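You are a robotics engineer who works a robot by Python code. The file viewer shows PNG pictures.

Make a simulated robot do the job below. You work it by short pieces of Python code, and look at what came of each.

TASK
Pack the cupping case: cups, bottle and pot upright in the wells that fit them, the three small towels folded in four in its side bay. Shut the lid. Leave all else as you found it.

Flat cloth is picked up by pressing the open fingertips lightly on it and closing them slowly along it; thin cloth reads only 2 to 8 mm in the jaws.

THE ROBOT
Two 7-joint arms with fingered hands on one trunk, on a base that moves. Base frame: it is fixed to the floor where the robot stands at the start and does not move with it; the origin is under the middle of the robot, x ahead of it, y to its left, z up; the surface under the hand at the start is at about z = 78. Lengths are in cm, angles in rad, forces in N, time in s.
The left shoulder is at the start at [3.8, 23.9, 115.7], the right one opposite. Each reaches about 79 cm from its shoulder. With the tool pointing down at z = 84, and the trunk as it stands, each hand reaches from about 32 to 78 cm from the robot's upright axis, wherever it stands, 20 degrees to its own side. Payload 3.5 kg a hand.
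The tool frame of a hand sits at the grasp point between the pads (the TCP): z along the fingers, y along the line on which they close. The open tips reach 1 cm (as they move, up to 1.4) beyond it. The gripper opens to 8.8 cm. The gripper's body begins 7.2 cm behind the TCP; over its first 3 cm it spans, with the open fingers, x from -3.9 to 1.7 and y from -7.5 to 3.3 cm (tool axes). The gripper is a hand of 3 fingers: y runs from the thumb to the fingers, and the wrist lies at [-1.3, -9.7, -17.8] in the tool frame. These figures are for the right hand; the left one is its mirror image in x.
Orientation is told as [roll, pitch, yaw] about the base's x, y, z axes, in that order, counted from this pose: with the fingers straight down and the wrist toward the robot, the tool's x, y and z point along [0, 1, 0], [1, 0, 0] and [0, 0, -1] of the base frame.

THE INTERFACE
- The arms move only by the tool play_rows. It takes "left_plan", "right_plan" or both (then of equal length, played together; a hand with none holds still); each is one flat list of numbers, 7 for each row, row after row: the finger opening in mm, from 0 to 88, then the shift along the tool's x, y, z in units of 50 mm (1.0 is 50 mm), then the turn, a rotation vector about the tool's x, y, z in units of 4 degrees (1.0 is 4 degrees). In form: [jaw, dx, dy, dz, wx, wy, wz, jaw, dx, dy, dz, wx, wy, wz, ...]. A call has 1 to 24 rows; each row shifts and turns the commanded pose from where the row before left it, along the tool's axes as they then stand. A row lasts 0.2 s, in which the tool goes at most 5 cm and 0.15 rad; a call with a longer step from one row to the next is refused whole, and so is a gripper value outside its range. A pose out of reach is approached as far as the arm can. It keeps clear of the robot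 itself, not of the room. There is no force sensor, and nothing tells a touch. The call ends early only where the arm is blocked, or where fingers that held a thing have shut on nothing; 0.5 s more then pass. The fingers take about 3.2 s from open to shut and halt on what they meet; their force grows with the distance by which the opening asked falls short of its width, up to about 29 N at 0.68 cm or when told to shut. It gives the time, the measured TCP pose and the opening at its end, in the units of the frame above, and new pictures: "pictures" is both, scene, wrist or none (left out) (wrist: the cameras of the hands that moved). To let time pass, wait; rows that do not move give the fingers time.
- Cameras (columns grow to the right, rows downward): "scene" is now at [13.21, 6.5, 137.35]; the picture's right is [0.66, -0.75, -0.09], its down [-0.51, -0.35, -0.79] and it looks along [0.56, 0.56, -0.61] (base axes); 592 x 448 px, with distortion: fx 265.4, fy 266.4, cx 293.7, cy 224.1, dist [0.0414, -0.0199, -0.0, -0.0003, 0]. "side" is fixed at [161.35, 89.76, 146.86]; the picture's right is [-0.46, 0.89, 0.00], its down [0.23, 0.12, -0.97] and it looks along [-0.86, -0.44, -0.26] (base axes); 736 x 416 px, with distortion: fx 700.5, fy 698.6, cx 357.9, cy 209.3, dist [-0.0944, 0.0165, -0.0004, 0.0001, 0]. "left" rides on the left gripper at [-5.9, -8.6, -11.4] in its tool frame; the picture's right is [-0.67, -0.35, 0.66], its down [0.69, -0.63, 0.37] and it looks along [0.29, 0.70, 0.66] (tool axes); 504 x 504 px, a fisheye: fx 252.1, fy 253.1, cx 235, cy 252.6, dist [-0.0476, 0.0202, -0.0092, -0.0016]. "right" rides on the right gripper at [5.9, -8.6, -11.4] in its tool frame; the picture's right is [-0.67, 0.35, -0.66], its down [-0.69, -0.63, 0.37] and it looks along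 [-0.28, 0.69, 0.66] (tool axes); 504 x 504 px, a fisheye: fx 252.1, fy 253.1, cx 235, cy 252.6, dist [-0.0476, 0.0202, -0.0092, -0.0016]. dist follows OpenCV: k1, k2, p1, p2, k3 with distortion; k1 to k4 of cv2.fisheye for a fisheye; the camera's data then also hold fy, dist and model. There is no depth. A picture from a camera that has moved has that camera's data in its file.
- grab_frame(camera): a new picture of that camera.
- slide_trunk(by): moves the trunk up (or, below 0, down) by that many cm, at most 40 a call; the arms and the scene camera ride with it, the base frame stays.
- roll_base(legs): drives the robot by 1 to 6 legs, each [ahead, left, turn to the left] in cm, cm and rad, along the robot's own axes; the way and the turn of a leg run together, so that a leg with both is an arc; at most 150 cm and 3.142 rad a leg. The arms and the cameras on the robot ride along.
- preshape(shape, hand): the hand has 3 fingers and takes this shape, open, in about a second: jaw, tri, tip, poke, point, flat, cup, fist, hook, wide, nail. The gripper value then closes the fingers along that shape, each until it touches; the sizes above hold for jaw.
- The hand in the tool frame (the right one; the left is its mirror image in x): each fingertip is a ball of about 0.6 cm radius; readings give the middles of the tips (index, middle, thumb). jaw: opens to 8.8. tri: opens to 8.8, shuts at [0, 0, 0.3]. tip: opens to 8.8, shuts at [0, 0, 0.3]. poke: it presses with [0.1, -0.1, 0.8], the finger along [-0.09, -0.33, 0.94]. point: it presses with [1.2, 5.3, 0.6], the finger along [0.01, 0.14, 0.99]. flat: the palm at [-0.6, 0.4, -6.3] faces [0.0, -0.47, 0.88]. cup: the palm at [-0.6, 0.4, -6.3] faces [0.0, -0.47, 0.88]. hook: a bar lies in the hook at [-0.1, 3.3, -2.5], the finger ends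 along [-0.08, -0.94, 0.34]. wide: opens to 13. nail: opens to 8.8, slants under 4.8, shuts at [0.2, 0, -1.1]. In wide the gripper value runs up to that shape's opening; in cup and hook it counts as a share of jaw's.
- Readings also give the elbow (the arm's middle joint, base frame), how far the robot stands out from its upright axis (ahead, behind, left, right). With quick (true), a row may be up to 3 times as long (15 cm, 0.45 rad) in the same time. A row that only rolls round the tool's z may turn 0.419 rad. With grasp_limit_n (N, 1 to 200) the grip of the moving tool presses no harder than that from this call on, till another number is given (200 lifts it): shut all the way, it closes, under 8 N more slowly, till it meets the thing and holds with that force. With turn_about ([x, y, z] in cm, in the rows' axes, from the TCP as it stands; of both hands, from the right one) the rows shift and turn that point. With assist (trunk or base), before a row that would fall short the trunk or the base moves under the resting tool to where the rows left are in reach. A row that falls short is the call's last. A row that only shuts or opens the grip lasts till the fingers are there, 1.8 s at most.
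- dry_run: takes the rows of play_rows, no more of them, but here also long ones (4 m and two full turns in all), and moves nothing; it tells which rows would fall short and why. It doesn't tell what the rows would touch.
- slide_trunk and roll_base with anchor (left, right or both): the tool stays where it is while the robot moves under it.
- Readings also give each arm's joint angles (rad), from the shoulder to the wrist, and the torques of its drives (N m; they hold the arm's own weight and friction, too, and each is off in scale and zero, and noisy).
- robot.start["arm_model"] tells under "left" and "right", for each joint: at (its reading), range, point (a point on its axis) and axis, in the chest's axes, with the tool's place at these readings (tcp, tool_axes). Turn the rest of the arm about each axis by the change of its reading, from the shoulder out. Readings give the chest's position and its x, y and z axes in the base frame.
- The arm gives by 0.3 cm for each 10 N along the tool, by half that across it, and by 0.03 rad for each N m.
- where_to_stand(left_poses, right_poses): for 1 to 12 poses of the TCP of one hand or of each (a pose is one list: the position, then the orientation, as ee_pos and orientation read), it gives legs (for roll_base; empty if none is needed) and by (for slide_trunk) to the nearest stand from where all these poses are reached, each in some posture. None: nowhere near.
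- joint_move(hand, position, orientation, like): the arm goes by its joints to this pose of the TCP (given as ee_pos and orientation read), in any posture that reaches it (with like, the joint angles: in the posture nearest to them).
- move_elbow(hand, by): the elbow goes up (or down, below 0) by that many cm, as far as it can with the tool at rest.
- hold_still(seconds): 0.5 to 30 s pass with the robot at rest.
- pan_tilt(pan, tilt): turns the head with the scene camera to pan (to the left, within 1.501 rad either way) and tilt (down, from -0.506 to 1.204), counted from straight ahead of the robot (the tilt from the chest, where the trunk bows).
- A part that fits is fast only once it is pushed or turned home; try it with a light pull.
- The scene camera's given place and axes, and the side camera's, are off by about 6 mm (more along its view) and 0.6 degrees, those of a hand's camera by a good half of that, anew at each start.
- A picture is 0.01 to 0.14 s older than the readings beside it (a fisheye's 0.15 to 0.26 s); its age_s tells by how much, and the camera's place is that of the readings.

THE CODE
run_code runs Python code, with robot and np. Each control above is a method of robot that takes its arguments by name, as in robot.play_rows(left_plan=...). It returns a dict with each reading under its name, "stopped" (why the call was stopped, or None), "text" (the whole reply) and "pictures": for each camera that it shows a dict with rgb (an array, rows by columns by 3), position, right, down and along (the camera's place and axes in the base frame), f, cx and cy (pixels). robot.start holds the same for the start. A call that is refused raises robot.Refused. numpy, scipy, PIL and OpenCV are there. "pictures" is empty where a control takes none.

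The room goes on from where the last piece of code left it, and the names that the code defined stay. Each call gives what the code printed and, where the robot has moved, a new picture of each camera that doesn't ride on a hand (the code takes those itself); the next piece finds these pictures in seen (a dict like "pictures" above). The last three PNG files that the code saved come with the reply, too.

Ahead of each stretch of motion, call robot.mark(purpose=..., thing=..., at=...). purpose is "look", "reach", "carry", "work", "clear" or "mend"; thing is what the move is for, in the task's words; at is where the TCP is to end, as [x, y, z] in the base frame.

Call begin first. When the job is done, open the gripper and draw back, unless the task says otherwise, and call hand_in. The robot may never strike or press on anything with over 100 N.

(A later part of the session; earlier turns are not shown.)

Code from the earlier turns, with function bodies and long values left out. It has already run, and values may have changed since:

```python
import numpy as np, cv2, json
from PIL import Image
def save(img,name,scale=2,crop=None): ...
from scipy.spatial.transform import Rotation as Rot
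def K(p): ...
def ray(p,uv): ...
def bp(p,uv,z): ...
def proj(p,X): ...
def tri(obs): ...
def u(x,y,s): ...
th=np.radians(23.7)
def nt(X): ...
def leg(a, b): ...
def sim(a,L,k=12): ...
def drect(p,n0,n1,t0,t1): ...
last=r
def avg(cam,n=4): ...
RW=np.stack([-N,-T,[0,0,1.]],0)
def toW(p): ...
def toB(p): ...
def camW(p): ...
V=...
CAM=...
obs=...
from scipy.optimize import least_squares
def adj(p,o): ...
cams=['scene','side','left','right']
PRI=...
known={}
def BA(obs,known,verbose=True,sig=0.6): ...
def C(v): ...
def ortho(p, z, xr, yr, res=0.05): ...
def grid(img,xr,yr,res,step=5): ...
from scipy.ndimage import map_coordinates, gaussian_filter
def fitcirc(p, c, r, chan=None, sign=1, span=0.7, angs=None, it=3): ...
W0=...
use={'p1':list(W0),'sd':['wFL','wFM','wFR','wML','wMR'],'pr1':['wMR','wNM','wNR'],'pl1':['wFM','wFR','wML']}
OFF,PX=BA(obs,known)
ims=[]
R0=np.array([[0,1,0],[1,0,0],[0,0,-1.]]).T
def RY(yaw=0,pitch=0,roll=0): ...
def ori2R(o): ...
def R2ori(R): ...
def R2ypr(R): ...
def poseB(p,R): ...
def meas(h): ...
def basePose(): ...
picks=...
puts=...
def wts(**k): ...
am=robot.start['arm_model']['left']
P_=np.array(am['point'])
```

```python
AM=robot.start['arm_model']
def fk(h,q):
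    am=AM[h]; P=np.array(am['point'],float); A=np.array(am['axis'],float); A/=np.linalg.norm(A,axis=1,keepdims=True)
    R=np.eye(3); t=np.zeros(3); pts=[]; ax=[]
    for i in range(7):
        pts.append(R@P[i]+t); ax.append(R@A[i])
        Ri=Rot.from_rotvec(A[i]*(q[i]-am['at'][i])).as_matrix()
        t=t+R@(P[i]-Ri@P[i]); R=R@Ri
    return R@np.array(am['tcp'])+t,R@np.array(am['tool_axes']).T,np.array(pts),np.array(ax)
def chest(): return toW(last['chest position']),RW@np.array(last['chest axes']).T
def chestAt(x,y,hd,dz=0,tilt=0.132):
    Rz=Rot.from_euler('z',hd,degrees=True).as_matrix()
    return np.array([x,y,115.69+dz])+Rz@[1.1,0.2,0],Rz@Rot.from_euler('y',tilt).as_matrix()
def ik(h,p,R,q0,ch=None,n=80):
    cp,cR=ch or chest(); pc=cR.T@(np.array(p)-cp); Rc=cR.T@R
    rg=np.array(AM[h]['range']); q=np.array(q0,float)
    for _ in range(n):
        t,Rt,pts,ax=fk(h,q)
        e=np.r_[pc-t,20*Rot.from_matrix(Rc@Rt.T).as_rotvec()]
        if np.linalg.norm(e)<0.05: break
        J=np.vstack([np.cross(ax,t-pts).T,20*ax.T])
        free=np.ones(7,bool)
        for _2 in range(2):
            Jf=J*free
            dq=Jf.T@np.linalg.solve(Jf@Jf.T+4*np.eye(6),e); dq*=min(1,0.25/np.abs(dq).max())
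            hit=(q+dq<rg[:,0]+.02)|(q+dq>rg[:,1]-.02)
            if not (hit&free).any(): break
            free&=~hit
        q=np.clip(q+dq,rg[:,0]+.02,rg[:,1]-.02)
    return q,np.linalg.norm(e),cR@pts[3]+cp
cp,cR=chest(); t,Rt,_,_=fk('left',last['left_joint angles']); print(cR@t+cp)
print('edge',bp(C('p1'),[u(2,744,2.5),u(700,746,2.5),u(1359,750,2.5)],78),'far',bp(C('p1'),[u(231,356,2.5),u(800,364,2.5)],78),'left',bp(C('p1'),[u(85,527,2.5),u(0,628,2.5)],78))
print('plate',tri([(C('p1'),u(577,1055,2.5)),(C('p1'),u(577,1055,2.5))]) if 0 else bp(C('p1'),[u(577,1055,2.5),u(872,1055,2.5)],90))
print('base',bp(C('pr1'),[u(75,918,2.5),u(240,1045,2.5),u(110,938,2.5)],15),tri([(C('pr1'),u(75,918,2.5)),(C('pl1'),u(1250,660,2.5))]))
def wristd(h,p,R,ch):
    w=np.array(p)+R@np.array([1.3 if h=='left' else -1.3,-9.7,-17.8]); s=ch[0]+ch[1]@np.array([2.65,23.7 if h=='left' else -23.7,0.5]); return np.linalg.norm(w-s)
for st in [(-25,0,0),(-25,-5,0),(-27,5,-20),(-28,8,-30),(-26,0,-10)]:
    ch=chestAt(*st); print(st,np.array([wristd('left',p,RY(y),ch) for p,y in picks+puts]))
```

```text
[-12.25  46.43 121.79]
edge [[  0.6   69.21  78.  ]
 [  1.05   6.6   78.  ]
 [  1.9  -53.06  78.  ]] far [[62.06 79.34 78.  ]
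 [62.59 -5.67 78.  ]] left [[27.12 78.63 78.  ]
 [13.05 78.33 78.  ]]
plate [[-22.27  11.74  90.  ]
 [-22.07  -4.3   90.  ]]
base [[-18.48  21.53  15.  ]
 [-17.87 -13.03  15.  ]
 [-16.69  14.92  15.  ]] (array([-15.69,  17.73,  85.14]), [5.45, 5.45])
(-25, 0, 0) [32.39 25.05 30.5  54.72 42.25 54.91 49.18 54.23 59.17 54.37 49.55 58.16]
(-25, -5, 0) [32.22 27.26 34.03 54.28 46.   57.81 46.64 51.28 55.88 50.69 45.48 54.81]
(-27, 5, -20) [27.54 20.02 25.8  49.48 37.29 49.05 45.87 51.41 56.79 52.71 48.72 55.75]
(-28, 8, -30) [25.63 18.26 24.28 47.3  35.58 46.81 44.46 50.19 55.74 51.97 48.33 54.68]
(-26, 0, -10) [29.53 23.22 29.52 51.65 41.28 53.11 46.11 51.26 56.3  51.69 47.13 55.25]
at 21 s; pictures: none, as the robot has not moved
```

```python
from scipy.spatial.transform import Slerp
CMD={}; JAW={'left':88.,'right':88.}
def sync(h=None):
    for k in ([h] if h else ['left','right']): CMD[k]=meas(k)
sync()
def dense(start,wps,blend=6.):
    # wps: list of (p,R,jaw); returns dense samples by waypoint parameter s
    P=[np.array(start[0],float)]+[np.array(w[0],float) for w in wps]
    Rs=Rot.from_matrix([start[1]]+[w[1] for w in wps]); J=[start[2]]+[w[2] for w in wps]
    n=len(wps); s=np.linspace(0,n,n*100+1)
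    pos=np.stack([np.interp(s,np.arange(n+1),[p[i] for p in P]) for i in range(3)],1)
    bl=blend if np.ndim(blend) else [blend]*n
    for k in range(1,n):
        l0=np.linalg.norm(P[k]-P[k-1]); l1=np.linalg.norm(P[k+1]-P[k])
        if min(l0,l1)<1e-3 or bl[k-1]<=0: continue
        a=min(.5,bl[k-1]/l0); b=min(.5,bl[k-1]/l1)
        A=P[k]+(P[k-1]-P[k])*a; B=P[k]+(P[k+1]-P[k])*b
        m=(s>=k-a)&(s<=k+b); t=np.where(s[m]<k,.5*(s[m]-k+a)/a,.5+.5*(s[m]-k)/b)[:,None]
        pos[m]=(1-t)**2*A+2*t*(1-t)*P[k]+t**2*B
    return s,pos,Slerp(np.arange(n+1),Rs),np.interp(s,np.arange(n+1),J)
def plan(paths,v=4.6,w=0.135,blend=6.,acc=0.4,vend=None):
    # paths: {hand:[(p,R,jaw),...]} with equally many waypoints; v may be a list per segment
    D={h:dense((*CMD[h],JAW[h]),wp,blend) for h,wp in paths.items()}
    s=list(D.values())[0][0]; n=int(round(s[-1]))
    vv=np.array(v if np.ndim(v) else [v]*n,float)[np.minimum(s[:-1].astype(int),n-1)]
    c=np.full(len(s)-1,1e-6)
    for h,(s_,pos,sl,j) in D.items():
        Rr=sl(s); dr=(Rr[:-1].inv()*Rr[1:]).magnitude()
        c=np.maximum(c,np.maximum(np.linalg.norm(np.diff(pos,axis=0),axis=1)/4.7,dr/w)); c=np.maximum(c,np.abs(np.diff(j))/5.5*np.minimum(1,vv/4.7))
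    L=np.r_[0,np.cumsum(c)]; vm=np.r_[vv[0],np.minimum(vv,np.r_[vv[1:],vv[-1]])]/4.7
    vm=np.minimum(vm,1); vm[0]=min(vm[0],.15); vm[-1]=min(vm[-1],.1)
    for i in range(1,len(vm)): vm[i]=min(vm[i],np.sqrt(vm[i-1]**2+2*acc*c[i-1]))
    for i in range(len(vm)-2,-1,-1): vm[i]=min(vm[i],np.sqrt(vm[i+1]**2+2*acc*c[i]))
    tt=np.r_[0,np.cumsum(c/(.5*(vm[1:]+vm[:-1])))]; nr=max(1,int(np.ceil(tt[-1])))
    si=np.interp(np.linspace(0,tt[-1],nr+1)[1:],tt,s); si[-1]=s[-1]
    out={}
    for h,(s_,pos,sl,j) in D.items():
        out[h]=[(np.array([np.interp(x,s,pos[:,i]) for i in range(3)]),sl(x).as_matrix(),float(np.interp(x,s,j))) for x in si]
    return out
def torows(h,poses,start=None):
    p,R=start or CMD[h]; rows=[]
    for q,Rq,j in poses:
        rows+= [float(j)]+list(map(float,R.T@(q-p)/5))+list(map(float,Rot.from_matrix(R.T@Rq).as_rotvec()/np.radians(4)))
        p,R=q,Rq
    return rows
def dry(pl):
    n=len(list(pl.values())[0]); idx=np.unique(np.round(np.linspace(0,n-1,min(n,24))).astype(int))
    r=robot.dry_run(**{h+'_plan':torows(h,[ps[i] for i in idx]) for h,ps in pl.items()}); print('dry:',n,'rows',r['text']); return r
def status():
    for h in ('left','right'):
        p,R=meas(h); print(h,p,R2ypr(R),'open',last[h+'_opening'],'err',p-CMD[h][0],round(np.degrees(Rot.from_matrix(R@CMD[h][1].T).magnitude()),2),'q',np.array(last[h+'_joint angles']),'elbow',toW(last[h+'_elbow']))
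    print('t',last['clock'],'stopped',last['stopped'])
def play(pl,quiet=False,**kw):
    global last
    n=len(list(pl.values())[0])
    for a in range(0,n,24):
        args={h+'_plan':torows(h,ps[a:a+24]) for h,ps in pl.items()}
        last=robot.play_rows(**args,**kw)
        for h,ps in pl.items(): CMD[h]=ps[a:a+24][-1][:2]; JAW[h]=ps[a:a+24][-1][2]
        extra=[l for l in last['text'].split('\n') if l.split(':')[0] not in robot.start]
        if extra: print('EXTRA',extra)
        if last['stopped']:
            print('STOPPED',last['stopped']); status(); sync(); return False
    if not quiet: status()
    return True
def simik(h,poses,ch=None,q=None):
    q=np.array(last[h+'_joint angles']) if q is None else q; rg=np.array(AM[h]['range']); worst=0; mm=np.full(7,9.)
    for p,R,*_ in poses:
        q,e,el=ik(h,p,R,q,ch); worst=max(worst,e); mm=np.minimum(mm,np.minimum(q-rg[:,0],rg[:,1]-q))
    return q,worst,mm,el
for st in [(-25,-2,0),(-26,0,-10),(-26,-4,-5),(-27,3,-20)]:
    ch=chestAt(*st); q=np.array(last['left_joint angles']); print(st)
    for p,y in picks+puts:
        q,e,el=ik('left',p,RY(y),q,ch,200); print('  ',p,y,round(e,2),q,el)
```

```text
(-25, -2, 0)
   (17.7, 19, 84.5) 0 5.94 [-1.06  2.49  0.68  2.25  0.64 -0.72  2.23] [ -2.52  41.99 128.13]
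   (7.5, 31.7, 84.5) 0 0.02 [-1.12  2.2   0.41  2.4   0.25 -0.85  2.31] [ -9.54  47.79 125.78]
   (6.5, 44.6, 84) 10 0.01 [-1.12  1.76  0.45  2.16  0.45 -0.54  1.69] [-21.77  51.36 122.54]
   (40.6, 15.3, 83) 0 20.34 [-1.13  2.44  0.84  1.83  0.73 -0.25  1.78] [ -3.12  42.96 127.31]
   (13.3, 56.6, 83) 20 0.16 [-1.13  2.2   0.19  1.64 -0.51 -0.2   2.98] [-10.03  48.16 125.36]
   (31.5, 56.2, 82.5) 20 8.24 [-1.13  2.55  0.22  1.38 -0.19 -0.07  2.93] [ -1.71  42.09 126.41]
   (26.7, -9, 89) -30 21.25 [-1.13  2.55  1.18  2.22  0.79 -0.57  1.74] [ -0.78  40.3  127.9 ]
   (26.7, -17, 88) -40 27.57 [-1.13  2.55  1.21  2.23  0.72 -0.45  1.64] [ -0.78  40.27 127.96]
   (26.6, -24.2, 87) -45 33.52 [-1.13  2.55  1.25  2.28  0.65 -0.45  1.68] [ -0.78  40.2  128.07]
   (18.7, -25, 87.5) -45 31.8 [-1.13  2.55  1.26  2.37  0.65 -0.46  1.73] [ -0.78  40.18 128.1 ]
   (10.7, -25.1, 89) -45 29.74 [-1.13  2.55  1.23  2.37  0.67 -0.25  1.62] [ -0.8   40.05 128.34]
   (26.6, -24.2, 96) -45 30.27 [-1.13  2.55  1.59  2.19  0.92 -0.4   1.15] [ -0.82  39.99 128.47]
(-26, 0, -10)
   (17.7, 19, 84.5) 0 2.86 [-1.03  2.54  0.55  2.29  0.63 -0.88  2.51] [  4.42  38.19 128.55]
   (7.5, 31.7, 84.5) 0 0.18 [-1.13  1.92  0.35  2.49  0.27 -0.95  2.21] [ -9.39  50.65 123.75]
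   (6.5, 44.6, 84) 10 0.03 [-1.13  1.33  0.5   2.26  0.65 -0.67  1.34] [-25.45  52.23 118.12]
   (40.6, 15.3, 83) 0 0.03 [ 0.89  0.76 -0.71  1.37  0.95 -1.35  1.23] [  8.27  34.29 101.46]
   (13.3, 56.6, 83) 20 0.03 [-0.09  2.03 -0.92  1.82 -0.42 -0.27  2.85] [ -9.07  49.94 126.08]
   (31.5, 56.2, 82.5) 20 0.04 [ 1.32  1.54 -2.09  1.21  1.77 -0.2   0.67] [  1.31  47.31 119.11]
   (26.7, -9, 89) -30 0.03 [ 1.76  0.64 -1.8   1.69  1.18 -0.98  1.72] [ 15.11  22.03 120.29]
   (26.7, -17, 88) -40 0.01 [ 1.75  0.41 -1.77  1.4   1.28 -0.85  1.42] [ 14.59  15.5  118.25]
   (26.6, -24.2, 87) -45 0.03 [ 1.73  0.16 -1.73  1.05  1.45 -0.79  1.13] [ 12.35   8.93 115.43]
   (18.7, -25, 87.5) -45 0.0 [ 1.82  0.17 -1.77  1.35  1.29 -0.9   1.56] [ 12.18   8.48 118.07]
   (10.7, -25.1, 89) -45 0.0 [ 1.91  0.15 -1.76  1.6   1.25 -1.08  1.88] [ 11.3    7.07 120.43]
   (26.6, -24.2, 96) -45 0.01 [ 1.9   0.26 -1.69  1.15  1.65 -0.89  1.1 ] [ 12.59  10.03 121.53]
(-26, -4, -5)
   (17.7, 19, 84.5) 0 1.76 [-1.13  2.53  0.65  2.21  0.61 -0.84  2.38] [  1.26  37.35 126.91]
   (7.5, 31.7, 84.5) 0 0.03 [-1.04  1.91  0.33  2.39  0.31 -0.77  2.02] [-14.02  47.97 123.71]
   (6.5, 44.6, 84) 10 0.01 [-1.09  1.49  0.48  2.12  0.73 -0.53  1.25] [-25.37  49.09 119.46]
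   (40.6, 15.3, 83) 0 0.0 [ 0.95  0.72 -0.73  1.27  0.98 -1.26  1.09] [  6.4   31.52 101.99]
   (13.3, 56.6, 83) 20 0.04 [-0.47  1.86 -0.31  1.62  0.89 -0.14  1.29] [-14.69  48.62 122.05]
   (31.5, 56.2, 82.5) 20 0.01 [ 0.61  1.28 -0.64  0.93  1.56 -0.76  0.4 ] [ -4.2   45.27 108.26]
   (26.7, -9, 89) -30 0.01 [ 1.14  0.52 -0.98  1.69  1.11 -1.53  1.29] [  9.71  23.93 103.29]
   (26.7, -17, 88) -40 0.04 [ 1.23  0.31 -1.03  1.43  1.09 -1.38  1.06] [ 10.31  17.17 103.7 ]
   (26.6, -24.2, 87) -45 0.01 [ 1.32  0.09 -1.05  1.11  1.09 -1.23  0.89] [  9.42  10.   104.85]
   (18.7, -25, 87.5) -45 0.0 [ 1.26  0.11 -1.1   1.43  1.03 -1.45  1.2 ] [  8.86  11.13 102.96]
   (10.7, -25.1, 89) -45 0.0 [ 1.22  0.08 -1.15  1.68  1.05 -1.72  1.49] [  8.04  10.74 101.69]
   (26.6, -24.2, 96) -45 0.0 [ 1.44  0.13 -0.93  1.2   1.24 -1.46  0.97] [ 10.84  10.07 108.67]
(-27, 3, -20)
   (17.7, 19, 84.5) 0 0.2 [-1.13  2.55  0.55  2.34  0.69 -1.14  2.75] [ 10.21  35.62 126.77]
   (7.5, 31.7, 84.5) 0 2.21 [-1.13  1.61  0.3   2.49  0.29 -0.9   2.02] [-10.07  53.56 120.82]
   (6.5, 44.6, 84) 10 0.02 [-1.13  0.9   0.56  2.35  0.79 -0.82  1.06] [-28.73  51.31 112.98]
   (40.6, 15.3, 83) 0 0.01 [ 0.69  0.84 -0.48  1.5   0.92 -1.46  1.29] [ 9.48 35.68 99.63]
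   (13.3, 56.6, 83) 20 0.01 [-1.1   1.21  0.56  1.87  0.98 -0.57  1.05] [-20.4   54.08 116.33]
   (31.5, 56.2, 82.5) 20 0.04 [-0.17  1.55 -0.22  1.34  1.35 -0.59  0.9 ] [ -3.41  52.1  113.68]
   (26.7, -9, 89) -30 0.01 [ 1.    0.59 -0.82  1.75  1.07 -1.71  1.44] [ 13.6   24.59 101.07]
   (26.7, -17, 88) -40 0.04 [ 1.12  0.4  -0.88  1.47  1.03 -1.52  1.2 ] [ 13.66  17.97 101.93]
   (26.6, -24.2, 87) -45 0.01 [ 1.25  0.2  -0.92  1.13  1.   -1.33  1.02] [ 12.31  11.03 103.66]
   (18.7, -25, 87.5) -45 0.05 [ 1.18  0.18 -0.96  1.4   0.96 -1.56  1.29] [ 11.24  11.25 101.6 ]
   (10.7, -25.1, 89) -45 0.03 [ 1.14  0.11 -1.    1.61  0.98 -1.83  1.55] [  9.6   10.18 100.01]
   (26.6, -24.2, 96) -45 0.03 [ 1.35  0.23 -0.8   1.23  1.15 -1.58  1.08] [ 13.64  10.64 107.1 ]
at 21 s; pictures: none, as the robot has not moved
```

```python
def mark(purpose,thing,p): robot.mark(purpose=purpose,thing=thing,at=[round(float(v),1) for v in toB(p)])
def goto(x,y,hd,**k):
    global last
    last=robot.roll_base(legs=[leg(basePose(),(x,y,hd))],**k); sync(); print('base',np.array(basePose()),last['stopped'],[l for l in last['text'].split('\n') if l.split(':')[0] not in robot.start]); return last
mark('reach','large cup',[17.7,19,84.5])
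goto(-26,-4,-5)
status()
pl=plan({'right':[((8,-25,114),RY(0),88),((6,-44,108),RY(10),88)]}); dry(pl)
pl=plan({'left':[((15,22,100),RY(0),75),((17.7,19,84.5),RY(0),75)]}); dry(pl)
```

```text
base [-25.9   -4.38  -5.33] None []
left [  6.93  35.72 121.52] [-4.99  0.11 -0.17] open 8.78 err [0. 0. 0.] 0.0 q [-0.59  1.56  1.58  2.08  2.55 -2.12  1.18] elbow [-20.42  49.16 119.8 ]
right [ 18.63  -0.85 115.85] [-4.99  0.23 -0.11] open 8.78 err [0. 0. 0.] 0.0 q [ 2.3   0.58 -1.47  1.72 -2.13  1.75 -2.04] elbow [  3.27 -29.5  136.1 ]
t 23.4 stopped None
dry: 12 rows right hand would fall short: row 11, 12 (row 11: joint 7 at its end (1 is at the shoulder); short by 0.8 cm and 0.017 rad; another posture of the arm reaches the last pose; with assist the robot looks for a place from which the rows are in reach)
right fingertips at the last pose, as now bent (base frame): [[59.5, 72.8, 107.9], [58.6, 73.9, 107.8], [67.4, 78.7, 108.0]]
dry: 12 rows left hand would fall short: row 12 (row 12: joint 1, 2 at its end (1 is at the shoulder); short by 0.7 cm and 0.0 rad; another posture of the arm reaches the last pose; with assist the robot looks for a place from which the rows are in reach)
left fingertips at the last pose, as now bent (base frame): [[73.2, 12.0, 84.5], [73.7, 10.7, 84.4], [82.5, 15.5, 84.6]]
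at 23 s; pictures: scene, side
```

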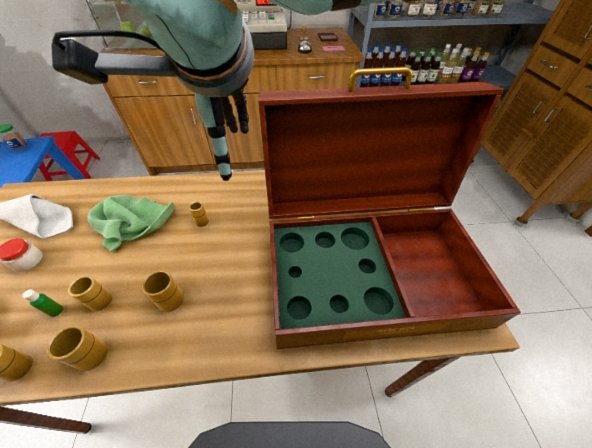

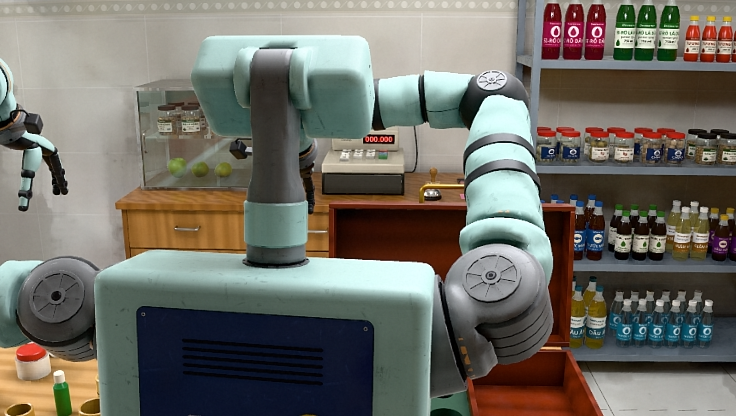

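```python
def mirror(q): return np.array(q)*[1,1,-1,1,-1,-1,-1]
def jpath(h,q1,n=8):
    q0=np.array(last[h+'_joint angles']); cp,cR=chest()
    for s in np.linspace(0,1,n+1):
        t,Rt,pts,_=fk(h,q0+(q1-q0)*s); print('  ',cR@t+cp,R2ypr(cR@Rt),'elbow',cR@pts[3]+cp)
qn=[0.5,0.7,-0.6,2.1,1.0,-1.7,1.6]
qR,e,el=ik('right',(10,-45,103),RY(-5),mirror(qn),n=200); print(qR,e,el); jpath('right',qR)
qL,e,el=ik('left',(16.5,20,98),RY(0),qn,n=200); print(qL,e,el); jpath('left',qL)
for q0 in ([0.8,1.0,-0.9,2.1,1.3,-1.6,1.6],[0.3,1.2,0,2.1,1.5,-1.6,1.6]):
    q,e,el=ik('left',(16.5,20,98),RY(0),q0,n=200); print(q,e,el); jpath('left',q)
p2=avg('scene'); V['p2']=camW(p2); CAM['p2']='scene'
pr2=avg('right',3); V['pr2']=camW(pr2); CAM['pr2']='right'
pl2=avg('left',3); V['pl2']=camW(pl2); CAM['pl2']='left'
save(p2['rgb'],'a.png',2.5); save(pl2['rgb'],'b.png',2); save(pr2['rgb'],'c.png',2)
```

```text
[-0.16  1.56  0.49  2.3  -2.27  1.46 -2.84] 0.002844338487824776 [-24.6  -58.98 115.81]
   [ 18.37  -1.05 116.08] [-4.97  0.14  0.06] elbow [  3.33 -29.66 136.02]
   [ 18.43  -3.04 113.88] [ 1.75  9.69 10.87] elbow [  6.14 -35.78 129.12]
   [ 19.54  -7.31 112.39] [ 5.62 13.24 22.07] elbow [  5.9  -41.82 121.96]
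   [ 20.79 -13.71 110.51] [ 5.24 12.77 30.17] elbow [  2.8  -47.36 115.62]
   [ 21.04 -21.5  108.05] [ 1.2  10.37 33.29] elbow [ -2.55 -52.   111.06]
   [ 19.62 -29.56 105.56] [-4.26  7.14 31.03] elbow [ -9.11 -55.5  108.89]
   [ 16.73 -36.72 103.75] [-8.42  3.64 23.89] elbow [-15.7  -57.75 109.27]
   [ 13.2  -42.04 102.99] [-9.02  0.76 13.  ] elbow [-21.15 -58.84 111.84]
   [ 10. -45. 103.] [-5. -0.  0.] elbow [-24.6  -58.98 115.81]
[ 0.46  1.21 -0.16  2.47  1.55 -2.01  1.72] 0.017598414830641305 [ -5.92  45.12 106.11]
   [  6.68  35.56 121.77] [-4.93  0.   -0.1 ] elbow [-20.38  49.07 119.82]
   [  8.3   36.4  118.02] [ 0.41  1.76 -0.64] elbow [-19.71  49.29 117.68]
   [  9.89  36.43 114.23] [ 4.33  3.24 -0.89] elbow [-18.66  49.36 115.52]
   [ 11.46  35.58 110.57] [ 6.82  4.3  -0.9 ] elbow [-17.25  49.24 113.4 ]
   [ 12.97  33.85 107.16] [ 7.91  4.8  -0.75] elbow [-15.48  48.9  111.4 ]
   [ 14.35  31.3  104.13] [ 7.69  4.64 -0.53] elbow [-13.41  48.33 109.61]
   [ 15.47  28.02 101.58] [ 6.22  3.78 -0.31] elbow [-11.08  47.5  108.09]
   [16.23 24.19 99.54] [ 3.63  2.21 -0.12] elbow [ -8.56  46.43 106.91]
   [16.49 19.99 98.  ] [0.03 0.01 0.03] elbow [ -5.92  45.12 106.11]
[ 0.6   1.48 -0.4   2.48  1.47 -1.68  1.74] 0.006720725644622885 [ -6.18  46.83 114.03]
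   [  6.68  35.56 121.77] [-4.93  0.   -0.1 ] elbow [-20.38  49.07 119.82]
   [  9.03  35.12 118.17] [-0.61  1.71 -1.12] elbow [-18.96  49.23 118.41]
   [ 11.18  34.11 114.62] [ 2.56  2.94 -1.48] elbow [-17.36  49.26 117.13]
   [ 13.06  32.58 111.22] [ 4.62  3.61 -1.41] elbow [-15.62  49.16 116.03]
   [ 14.61  30.57 108.03] [ 5.59  3.7  -1.08] elbow [-13.77  48.92 115.13]
   [ 15.78  28.18 105.1 ] [ 5.53  3.25 -0.67] elbow [-11.86  48.56 114.46]
   [ 16.51  25.54 102.45] [ 4.5   2.39 -0.3 ] elbow [ -9.93  48.08 114.05]
   [ 16.76  22.76 100.09] [ 2.62  1.25 -0.06] elbow [ -8.02  47.5  113.9 ]
   [16.5 20.  98. ] [0.01 0.   0.01] elbow [ -6.18  46.83 114.03]
[ 0.49  1.33 -0.24  2.47  1.52 -1.87  1.73] 0.006621114059465729 [ -6.09  46.12 109.26]
   [  6.68  35.56 121.77] [-4.93  0.   -0.1 ] elbow [-20.38  49.07 119.82]
   [  8.59  35.89 118.1 ] [ 0.    1.72 -0.81] elbow [-19.42  49.27 118.  ]
   [ 10.41  35.52 114.44] [ 3.62  3.08 -1.1 ] elbow [-18.18  49.34 116.21]
   [ 12.11  34.42 110.9 ] [ 5.95  3.97 -1.08] elbow [-16.65  49.25 114.51]
   [ 13.65  32.6  107.6 ] [ 7.01  4.29 -0.87] elbow [-14.87  48.99 112.96]
   [ 14.94  30.12 104.62] [ 6.86  4.01 -0.59] elbow [-12.88  48.55 111.61]
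   [ 15.9   27.09 102.02] [ 5.57  3.16 -0.32] elbow [-10.71  47.91 110.52]
   [16.45 23.66 99.81] [ 3.24  1.78 -0.13] elbow [ -8.43  47.1  109.72]
   [16.5 20.  98. ] [-0.01 -0.01 -0.01] elbow [ -6.09  46.12 109.26]
diff 2.38466130751287
diff 2.6588731943394643
diff 1.660701163181322
at 23 s; pictures: a.png, b.png, c.png
```

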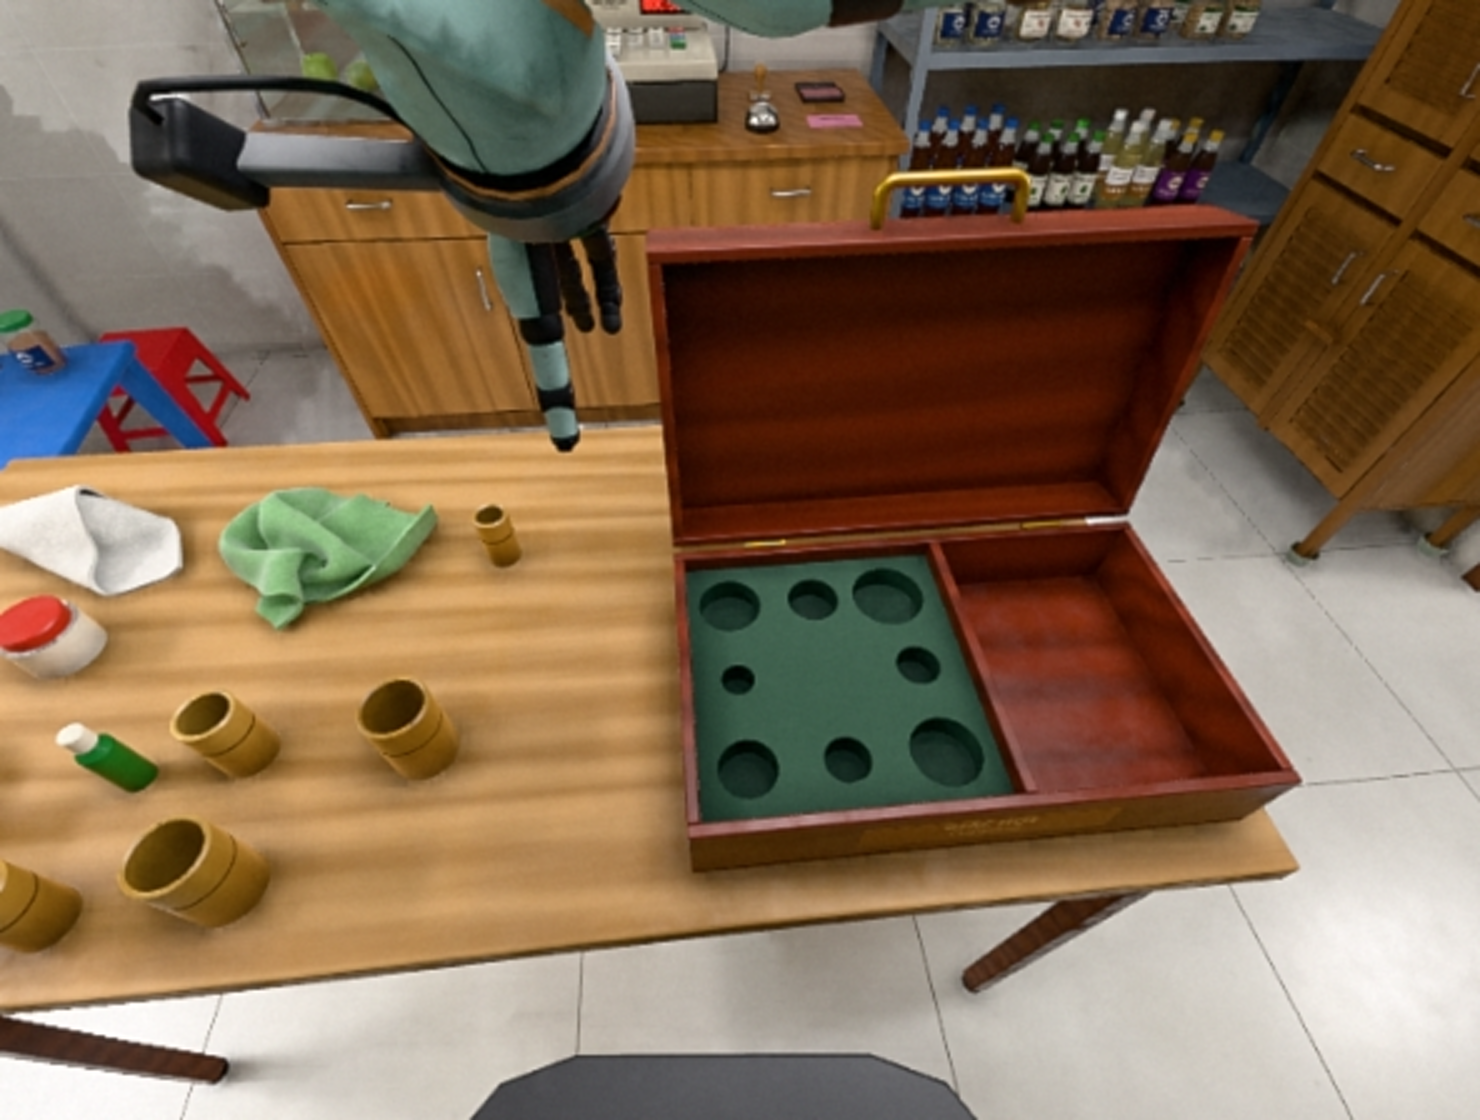

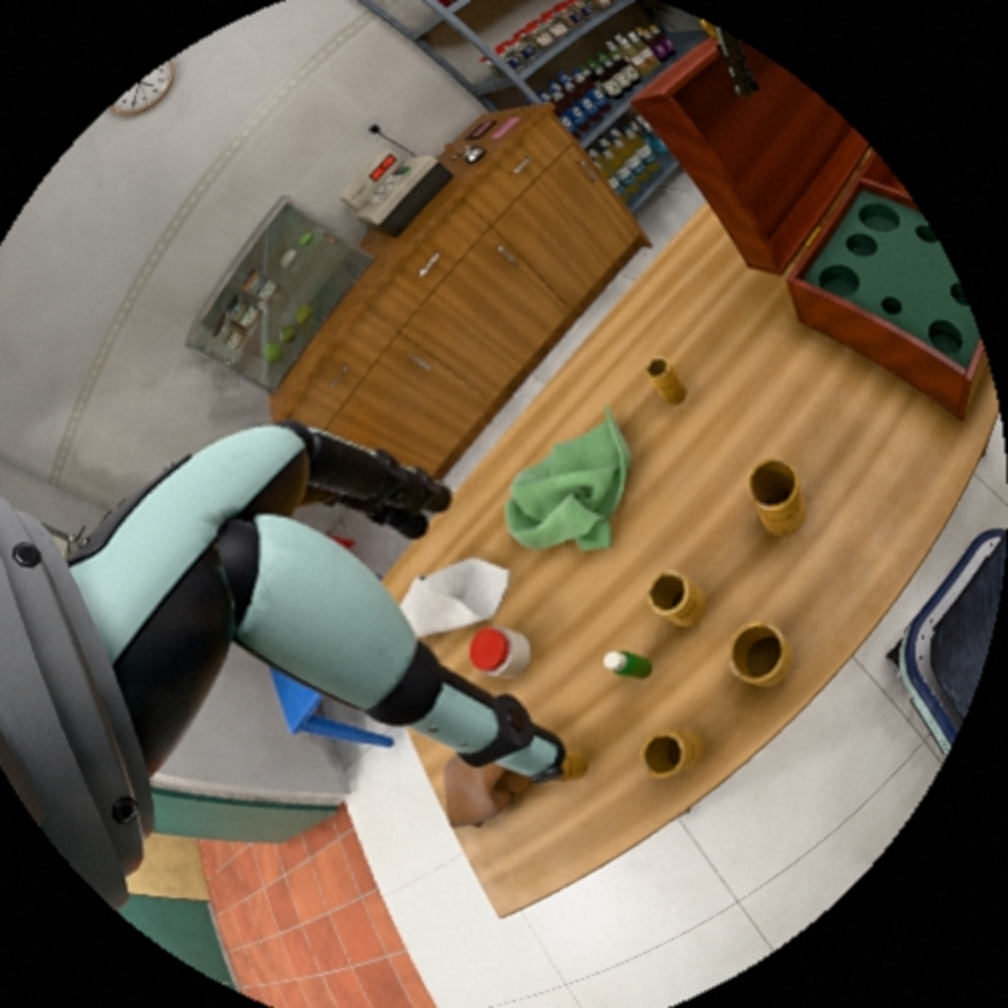

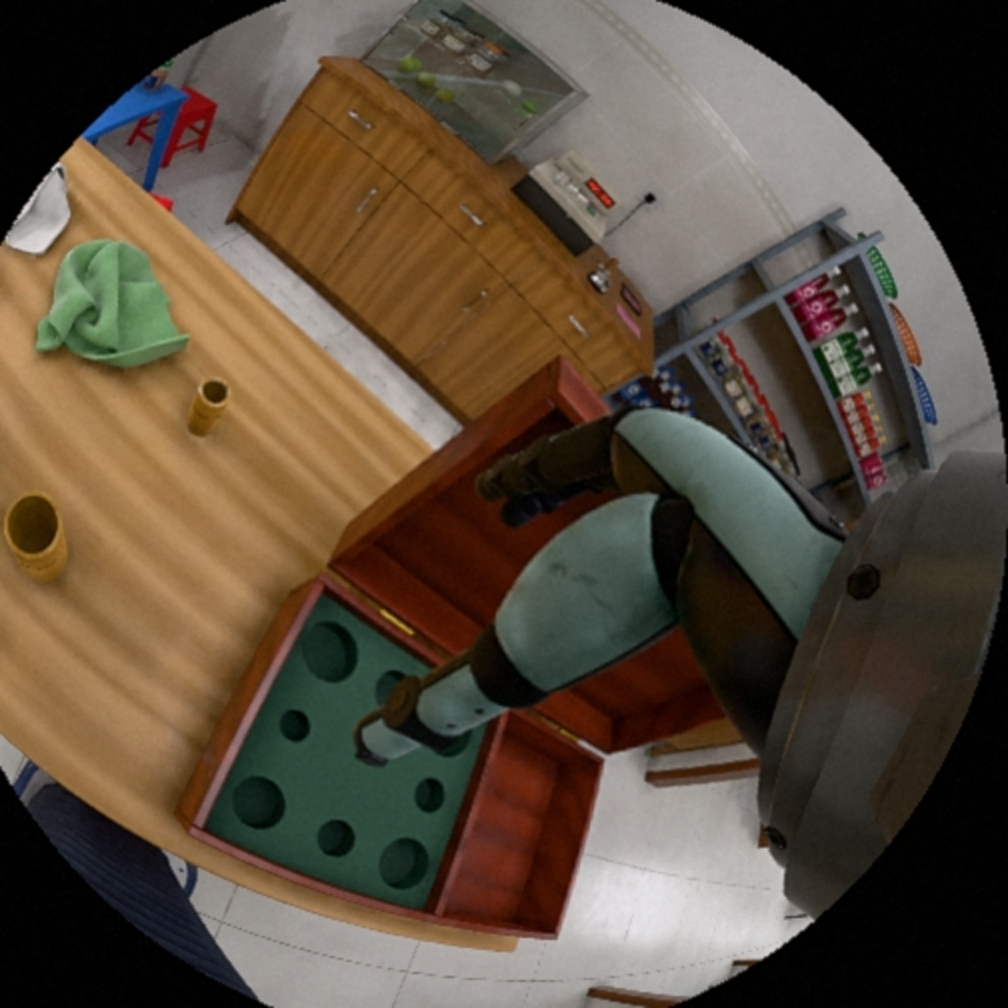

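```python
WR={k:W0[k][2] for k in W0}; RIN={'L1':2.3,'L2':2.3,'M1':1.8,'M2':1.8,'S1':1.3,'S2':1.3}
PX['wNL']=np.array([10.6,-9.1,84.8])
def addview(v,keys,show=True):
    for k in keys:
        if k in WR: c,rr,e=fitcirc(C(v),PX[k],WR[k],chan=[0,1,0])
        elif k in RIN: c,rr,e=fitcirc(C(v),PX[k],RIN[k],span=0.5)
        if show: print(v,k,c-PX[k],round(2*rr,2),round(e,3))
        if e<0.06: obs.setdefault(k,{})[v]=tuple(proj(C(v),c)[0])
addview('p1',['wNL','L1','L2','M1','M2','S1','S2'])
addview('p2',list(WR)+['L1','L2','M1','S1'])
addview('pr2',['wFL','wML','wNL','wNM','wNR','wMR','L1','S1'])
addview('pl2',['wFL','wFM','wFR','wML','wNL','L1','L2','M1','M2','S1'])
addview('pl1',['L1','L2','M1','M2','S1','S2'])
addview('pr1',['L1','L2','M1','S1','S2'])
addview('pF',['L1','L2','M1','M2','S1'])
obs['pot']['pl2']=u(489,649,2); obs['bot']['pl2']=u(611,660,2); obs['bot']['p2']=u(70,735,2.5)
OFF,PX=BA(obs,known,sig=0.4)
for p,y in [((12,-50,100),-25),((14,-48,100),-15),((12,-54,100),-35)]:
    qR,e,el=ik('right',p,RY(y),mirror(qn),n=200); print(p,y,qR,e,el)
```

```text
p1 wNL [ 0.   -0.01  0.  ] 4.77 0.022
p1 L1 [0.07 0.09 0.  ] 4.7 0.036
p1 L2 [-0.01  0.01  0.  ] 4.71 0.018
p1 M1 [0.09 0.09 0.  ] 3.66 0.019
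p1 M2 [-0.09  0.08  0.  ] 3.73 0.016
p1 S1 [-0.02  0.05  0.  ] 2.56 0.039
p1 S2 [-0.09 -0.05  0.  ] 2.7 0.025
p2 wFL [-0.06 -0.01  0.  ] 5.78 0.014
p2 wFM [0.02 0.03 0.  ] 4.77 0.013
p2 wFR [0.03 0.02 0.  ] 6.68 0.016
p2 wML [ 0.02 -0.01  0.  ] 2.88 0.013
p2 wMR [0.03 0.02 0.  ] 3.79 0.013
p2 wNL [-0.01 -0.03  0.  ] 4.81 0.013
p2 wNM [ 0.02 -0.06  0.  ] 3.77 0.016
p2 wNR [ 0.02 -0.06  0.  ] 5.78 0.013
p2 L1 [0.01 0.09 0.  ] 4.76 0.026
p2 L2 [-0.03 -0.04  0.  ] 4.75 0.015
p2 M1 [0.04 0.08 0.  ] 3.73 0.014
p2 S1 [-0.13  0.02  0.  ] 2.65 0.025
pr2 wFL [-0.2  -0.03  0.  ] 5.83 0.031
pr2 wML [-0.12 -0.04  0.  ] 2.9 0.014
pr2 wNL [-0.17 -0.07  0.  ] 4.82 0.014
pr2 wNM [-0.03 -0.05  0.  ] 3.76 0.014
pr2 wNR [-0.05 -0.06  0.  ] 5.78 0.014
pr2 wMR [-0.11 -0.06  0.  ] 3.76 0.013
pr2 L1 [-0.18  0.06  0.  ] 4.76 0.014
pr2 S1 [-0.21  0.07  0.  ] 2.69 0.035
pl2 wFL [-0.03 -0.12  0.  ] 5.75 0.027
pl2 wFM [ 0.03 -0.06  0.  ] 4.7 0.026
pl2 wFR [ 0.02 -0.07  0.  ] 6.65 0.036
pl2 wML [ 0.03 -0.05  0.  ] 2.78 0.014
pl2 wNL [-0.04  0.03  0.  ] 4.77 0.021
pl2 L1 [0.11 0.16 0.  ] 4.77 0.023
pl2 L2 [0.05 0.18 0.  ] 4.72 0.012
pl2 M1 [0.15 0.14 0.  ] 3.68 0.023
pl2 M2 [-0.06  0.25  0.  ] 3.71 0.024
pl2 S1 [0.17 0.02 0.  ] 2.63 0.031
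pl1 L1 [ 0.19 -0.02  0.  ] 4.66 0.024
pl1 L2 [0.13 0.08 0.  ] 4.71 0.047
pl1 M1 [ 0.28 -0.    0.  ] 3.58 0.025
pl1 M2 [0.11 0.16 0.  ] 3.75 0.036
pl1 S1 [ 0.17 -0.14  0.  ] 2.44 0.037
pl1 S2 [0.21 0.07 0.  ] 2.57 0.024
pr1 L1 [0.05 0.   0.  ] 4.76 0.025
pr1 L2 [-0.02 -0.07  0.  ] 4.73 0.013
pr1 M1 [0.05 0.01 0.  ] 3.71 0.021
pr1 S1 [-0.03  0.03  0.  ] 2.64 0.055
pr1 S2 [-0.05 -0.08  0.  ] 2.69 0.024
pF L1 [0.13 0.06 0.  ] 4.66 0.024
pF L2 [0.25 0.01 0.  ] 4.53 0.07
pF M1 [0.07 0.02 0.  ] 3.5 0.039
pF M2 [0.01 0.05 0.  ] 3.51 0.038
pF S1 [ 0.12 -0.02  0.  ] 2.73 0.014
scene [ 0.47 -0.02  0.36] [-0.65  0.16 -0.14] +- [0.08 0.17 0.13] [0.08 0.06 0.04]
side [-0.31 -0.11  0.29] [-0.23  0.07  0.02] +- [0.26 0.33 0.17] [0.14 0.11 0.06]
left [ 0.45 -0.69  0.11] [-0.14 -0.24 -0.05] +- [0.16 0.14 0.15] [0.11 0.12 0.06]
right [ 0.2  -0.03  0.08] [-0.3  -0.12 -0.22] +- [0.15 0.12 0.13] [0.1  0.1  0.07]
S1 [40.54 15.28 84.92] [0.05 0.04 0.23] {'sc': 0.3, 'sd': 0.4, 'rt': 0.3, 'lf': 0.2, 'pF': 0.4, 'p1': 0.0, 'pr1': 0.1, 'pl1': 0.2, 'p2': 0.2, 'pr2': 0.5, 'pl2': 0.4}
L1 [17.71 19.01 86.49] [0.05 0.04 0.23] {'sc': 0.3, 'sd': 0.1, 'rt': 0.3, 'pF': 0.4, 'p1': 0.1, 'pr1': 0.2, 'pl1': 0.2, 'p2': 0.1, 'pr2': 0.6, 'pl2': 0.2}
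L2 [ 7.54 31.67 86.52] [0.05 0.05 0.23] {'rt': 1.0, 'pF': 0.7, 'p1': 0.1, 'pr1': 0.3, 'pl1': 0.2, 'p2': 0.0, 'pl2': 0.4}
M1 [18.92 34.3  85.59] [0.06 0.05 0.23] {'sc': 0.1, 'sd': 0.4, 'pF': 0.1, 'p1': 0.1, 'pr1': 0.2, 'pl1': 0.5, 'p2': 0.2, 'pl2': 0.0}
M2 [ 6.49 44.65 85.65] [0.07 0.07 0.24] {'sc': 0.3, 'pF': 0.1, 'p1': 0.0, 'pl1': 0.4, 'pl2': 0.6}
S2 [13.34 56.49 84.94] [0.09 0.1  0.25] {'pF': 0.2, 'p1': 0.2, 'pr1': 0.3, 'pl1': 0.4}
pot [31.46 56.11 83.54] [0.11 0.09 0.25] {'sd': 0.2, 'pF': 0.6, 'p1': 0.5, 'pr1': 0.6, 'pl1': 0.4, 'pl2': 1.0}
bot [17.45 42.94 86.59] [0.07 0.07 0.23] {'sd': 0.3, 'pF': 0.1, 'p1': 0.1, 'pr1': 0.8, 'pl1': 0.7, 'pl2': 0.2, 'p2': 0.5}
tabFL [62.12 78.9  78.16] [0.11 0.15 0.27] {'pF': 0.2, 'p1': 0.8, 'pr1': 1.3, 'sd': 0.1}
tabNR [  2.26 -53.74  77.48] [0.22 0.49 0.54] {'p1': 0.4, 'pr1': 0.7}
caseNL [ 5.24 -4.3  86.59] [0.08 0.07 0.23] {'p1': 0.4, 'pF': 0.6, 'sc': 0.3, 'rt': 0.7, 'pl1': 0.4}
caseNR [  5.88 -50.2   86.54] [0.21 0.4  0.41] {'p1': 0.1, 'pr1': 0.2}
lidL [ 37.12  -3.99 113.3 ] [0.1  0.04 0.21] {'sc': 0.3, 'rt': 0.3, 'lf': 0.2, 'sd': 0.7, 'pF': 0.2, 'p1': 1.7}
lidR [ 37.55 -49.61 113.34] [0.09 0.08 0.21] {'lf': 0.3, 'sd': 0.4, 'p1': 0.4, 'pL': 0.1}
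wFL [26.55 -8.96 84.91] [0.09 0.05 0.25] {'p1': 0.1, 'sd': 0.1, 'p2': 0.1, 'pr2': 0.2, 'pl2': 0.1}
wFM [ 26.63 -16.94  84.9 ] [0.12 0.07 0.25] {'p1': 0.0, 'sd': 0.1, 'pl1': 0.3, 'p2': 0.1, 'pl2': 0.1}
wFR [ 26.51 -24.13  84.88] [0.13 0.08 0.26] {'p1': 0.1, 'sd': 0.1, 'pl1': 0.4, 'p2': 0.1, 'pl2': 0.0}
wML [18.56 -9.03 84.91] [0.08 0.05 0.24] {'p1': 0.1, 'sd': 0.1, 'pl1': 0.2, 'p2': 0.2, 'pr2': 0.1, 'pl2': 0.2}
wMR [ 18.71 -24.99  84.92] [0.09 0.07 0.24] {'p1': 0.1, 'sd': 0.2, 'pr1': 0.2, 'p2': 0.1, 'pr2': 0.2}
wNM [ 10.65 -17.06  85.  ] [0.09 0.08 0.26] {'p1': 0.1, 'pr1': 0.1, 'p2': 0.1, 'pr2': 0.1}
wNR [ 10.71 -25.03  84.99] [0.1  0.11 0.27] {'p1': 0.1, 'pr1': 0.2, 'p2': 0.1, 'pr2': 0.1}
wNL [10.57 -9.09 84.97] [0.08 0.07 0.26] {'p1': 0.0, 'p2': 0.2, 'pr2': 0.2, 'pl2': 0.1}
(12, -50, 100) -25 [-0.04  1.55  0.27  2.2  -2.52  1.55 -2.58] 0.045299790518097745 [-23.35 -59.04 115.03]
(14, -48, 100) -15 [ 0.12  1.56  0.12  2.17 -2.43  1.45 -2.69] 0.006687782813106719 [-21.5  -59.04 114.98]
(12, -54, 100) -35 [-0.09  1.58  0.3   2.12 -2.55  1.57 -2.5 ] 0.004993240072536553 [-23.7  -59.02 115.82]
at 23 s; pictures: none, as the robot has not moved
```

```python
def jmove(h,p,R,like):
    global last
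    ps=poseB(p,R); last=robot.joint_move(hand=h,position=ps[:3],orientation=ps[3:],like=[float(v) for v in like]); CMD[h]=(np.array(p,float),R); status()
mark('clear','room for the left hand over the case',[14,-48,100])
jmove('right',(14,-48,100),RY(-15),[0.12,1.56,0.12,2.17,-2.43,1.45,-2.69])
mark('reach','large cup',[17.7,19,84.5])
jmove('left',(17.7,18.85,95),RY(-10),[0.5,1.2,-0.25,2.4,1.5,-1.9,1.7])
nv=[0]
def snap(cam,n=3):
    ps=[robot.grab_frame(camera=cam)['pictures'][cam] for _ in range(n)]
    p=dict(ps[-1]); p['rgb']=np.mean([q['rgb'].astype(float) for q in ps],0).round().astype(np.uint8)
    nv[0]+=1; k='v%d'%nv[0]; V[k]=camW(p); CAM[k]=cam; return k
robot.grab_frame(camera='left')
vl=snap('left'); vs=snap('scene'); vr=snap('right'); print(vl,vs,vr)
save(V[vl]['rgb'],'a.png',2); save(V[vr]['rgb'],'b.png',2)
```

```text
left [  6.85  35.67 121.56] [-4.99  0.11 -0.17] open 8.78 err [-0.08 -0.05  0.04] 0.0 q [-0.59  1.56  1.57  2.08  2.54 -2.11  1.17] elbow [-20.51  49.2  119.9 ]
right [ 13.97 -47.97  99.98] [-15.01   0.11  -0.23] open 8.78 err [-0.03  0.03 -0.02] 0.26 q [ 0.1   1.61  0.1   2.17 -2.39  1.4  -2.64] elbow [-21.77 -58.91 116.5 ]
t 27.6 stopped None
left [17.7  18.86 95.01] [-9.92 -0.11 -0.11] open 8.78 err [0.   0.01 0.01] 0.18 q [ 0.41  1.21 -0.23  2.41  1.4  -1.75  1.43] elbow [ -6.74  45.23 105.3 ]
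right [ 14.03 -48.   100.  ] [-15.01   0.11  -0.11] open 8.78 err [ 0.03 -0.    0.  ] 0.16 q [ 0.09  1.62  0.12  2.17 -2.38  1.38 -2.63] elbow [-21.77 -58.91 116.8 ]
t 30.8 stopped None
v1 v2 v3
at 31 s; pictures: scene, side, a.png, b.png
```

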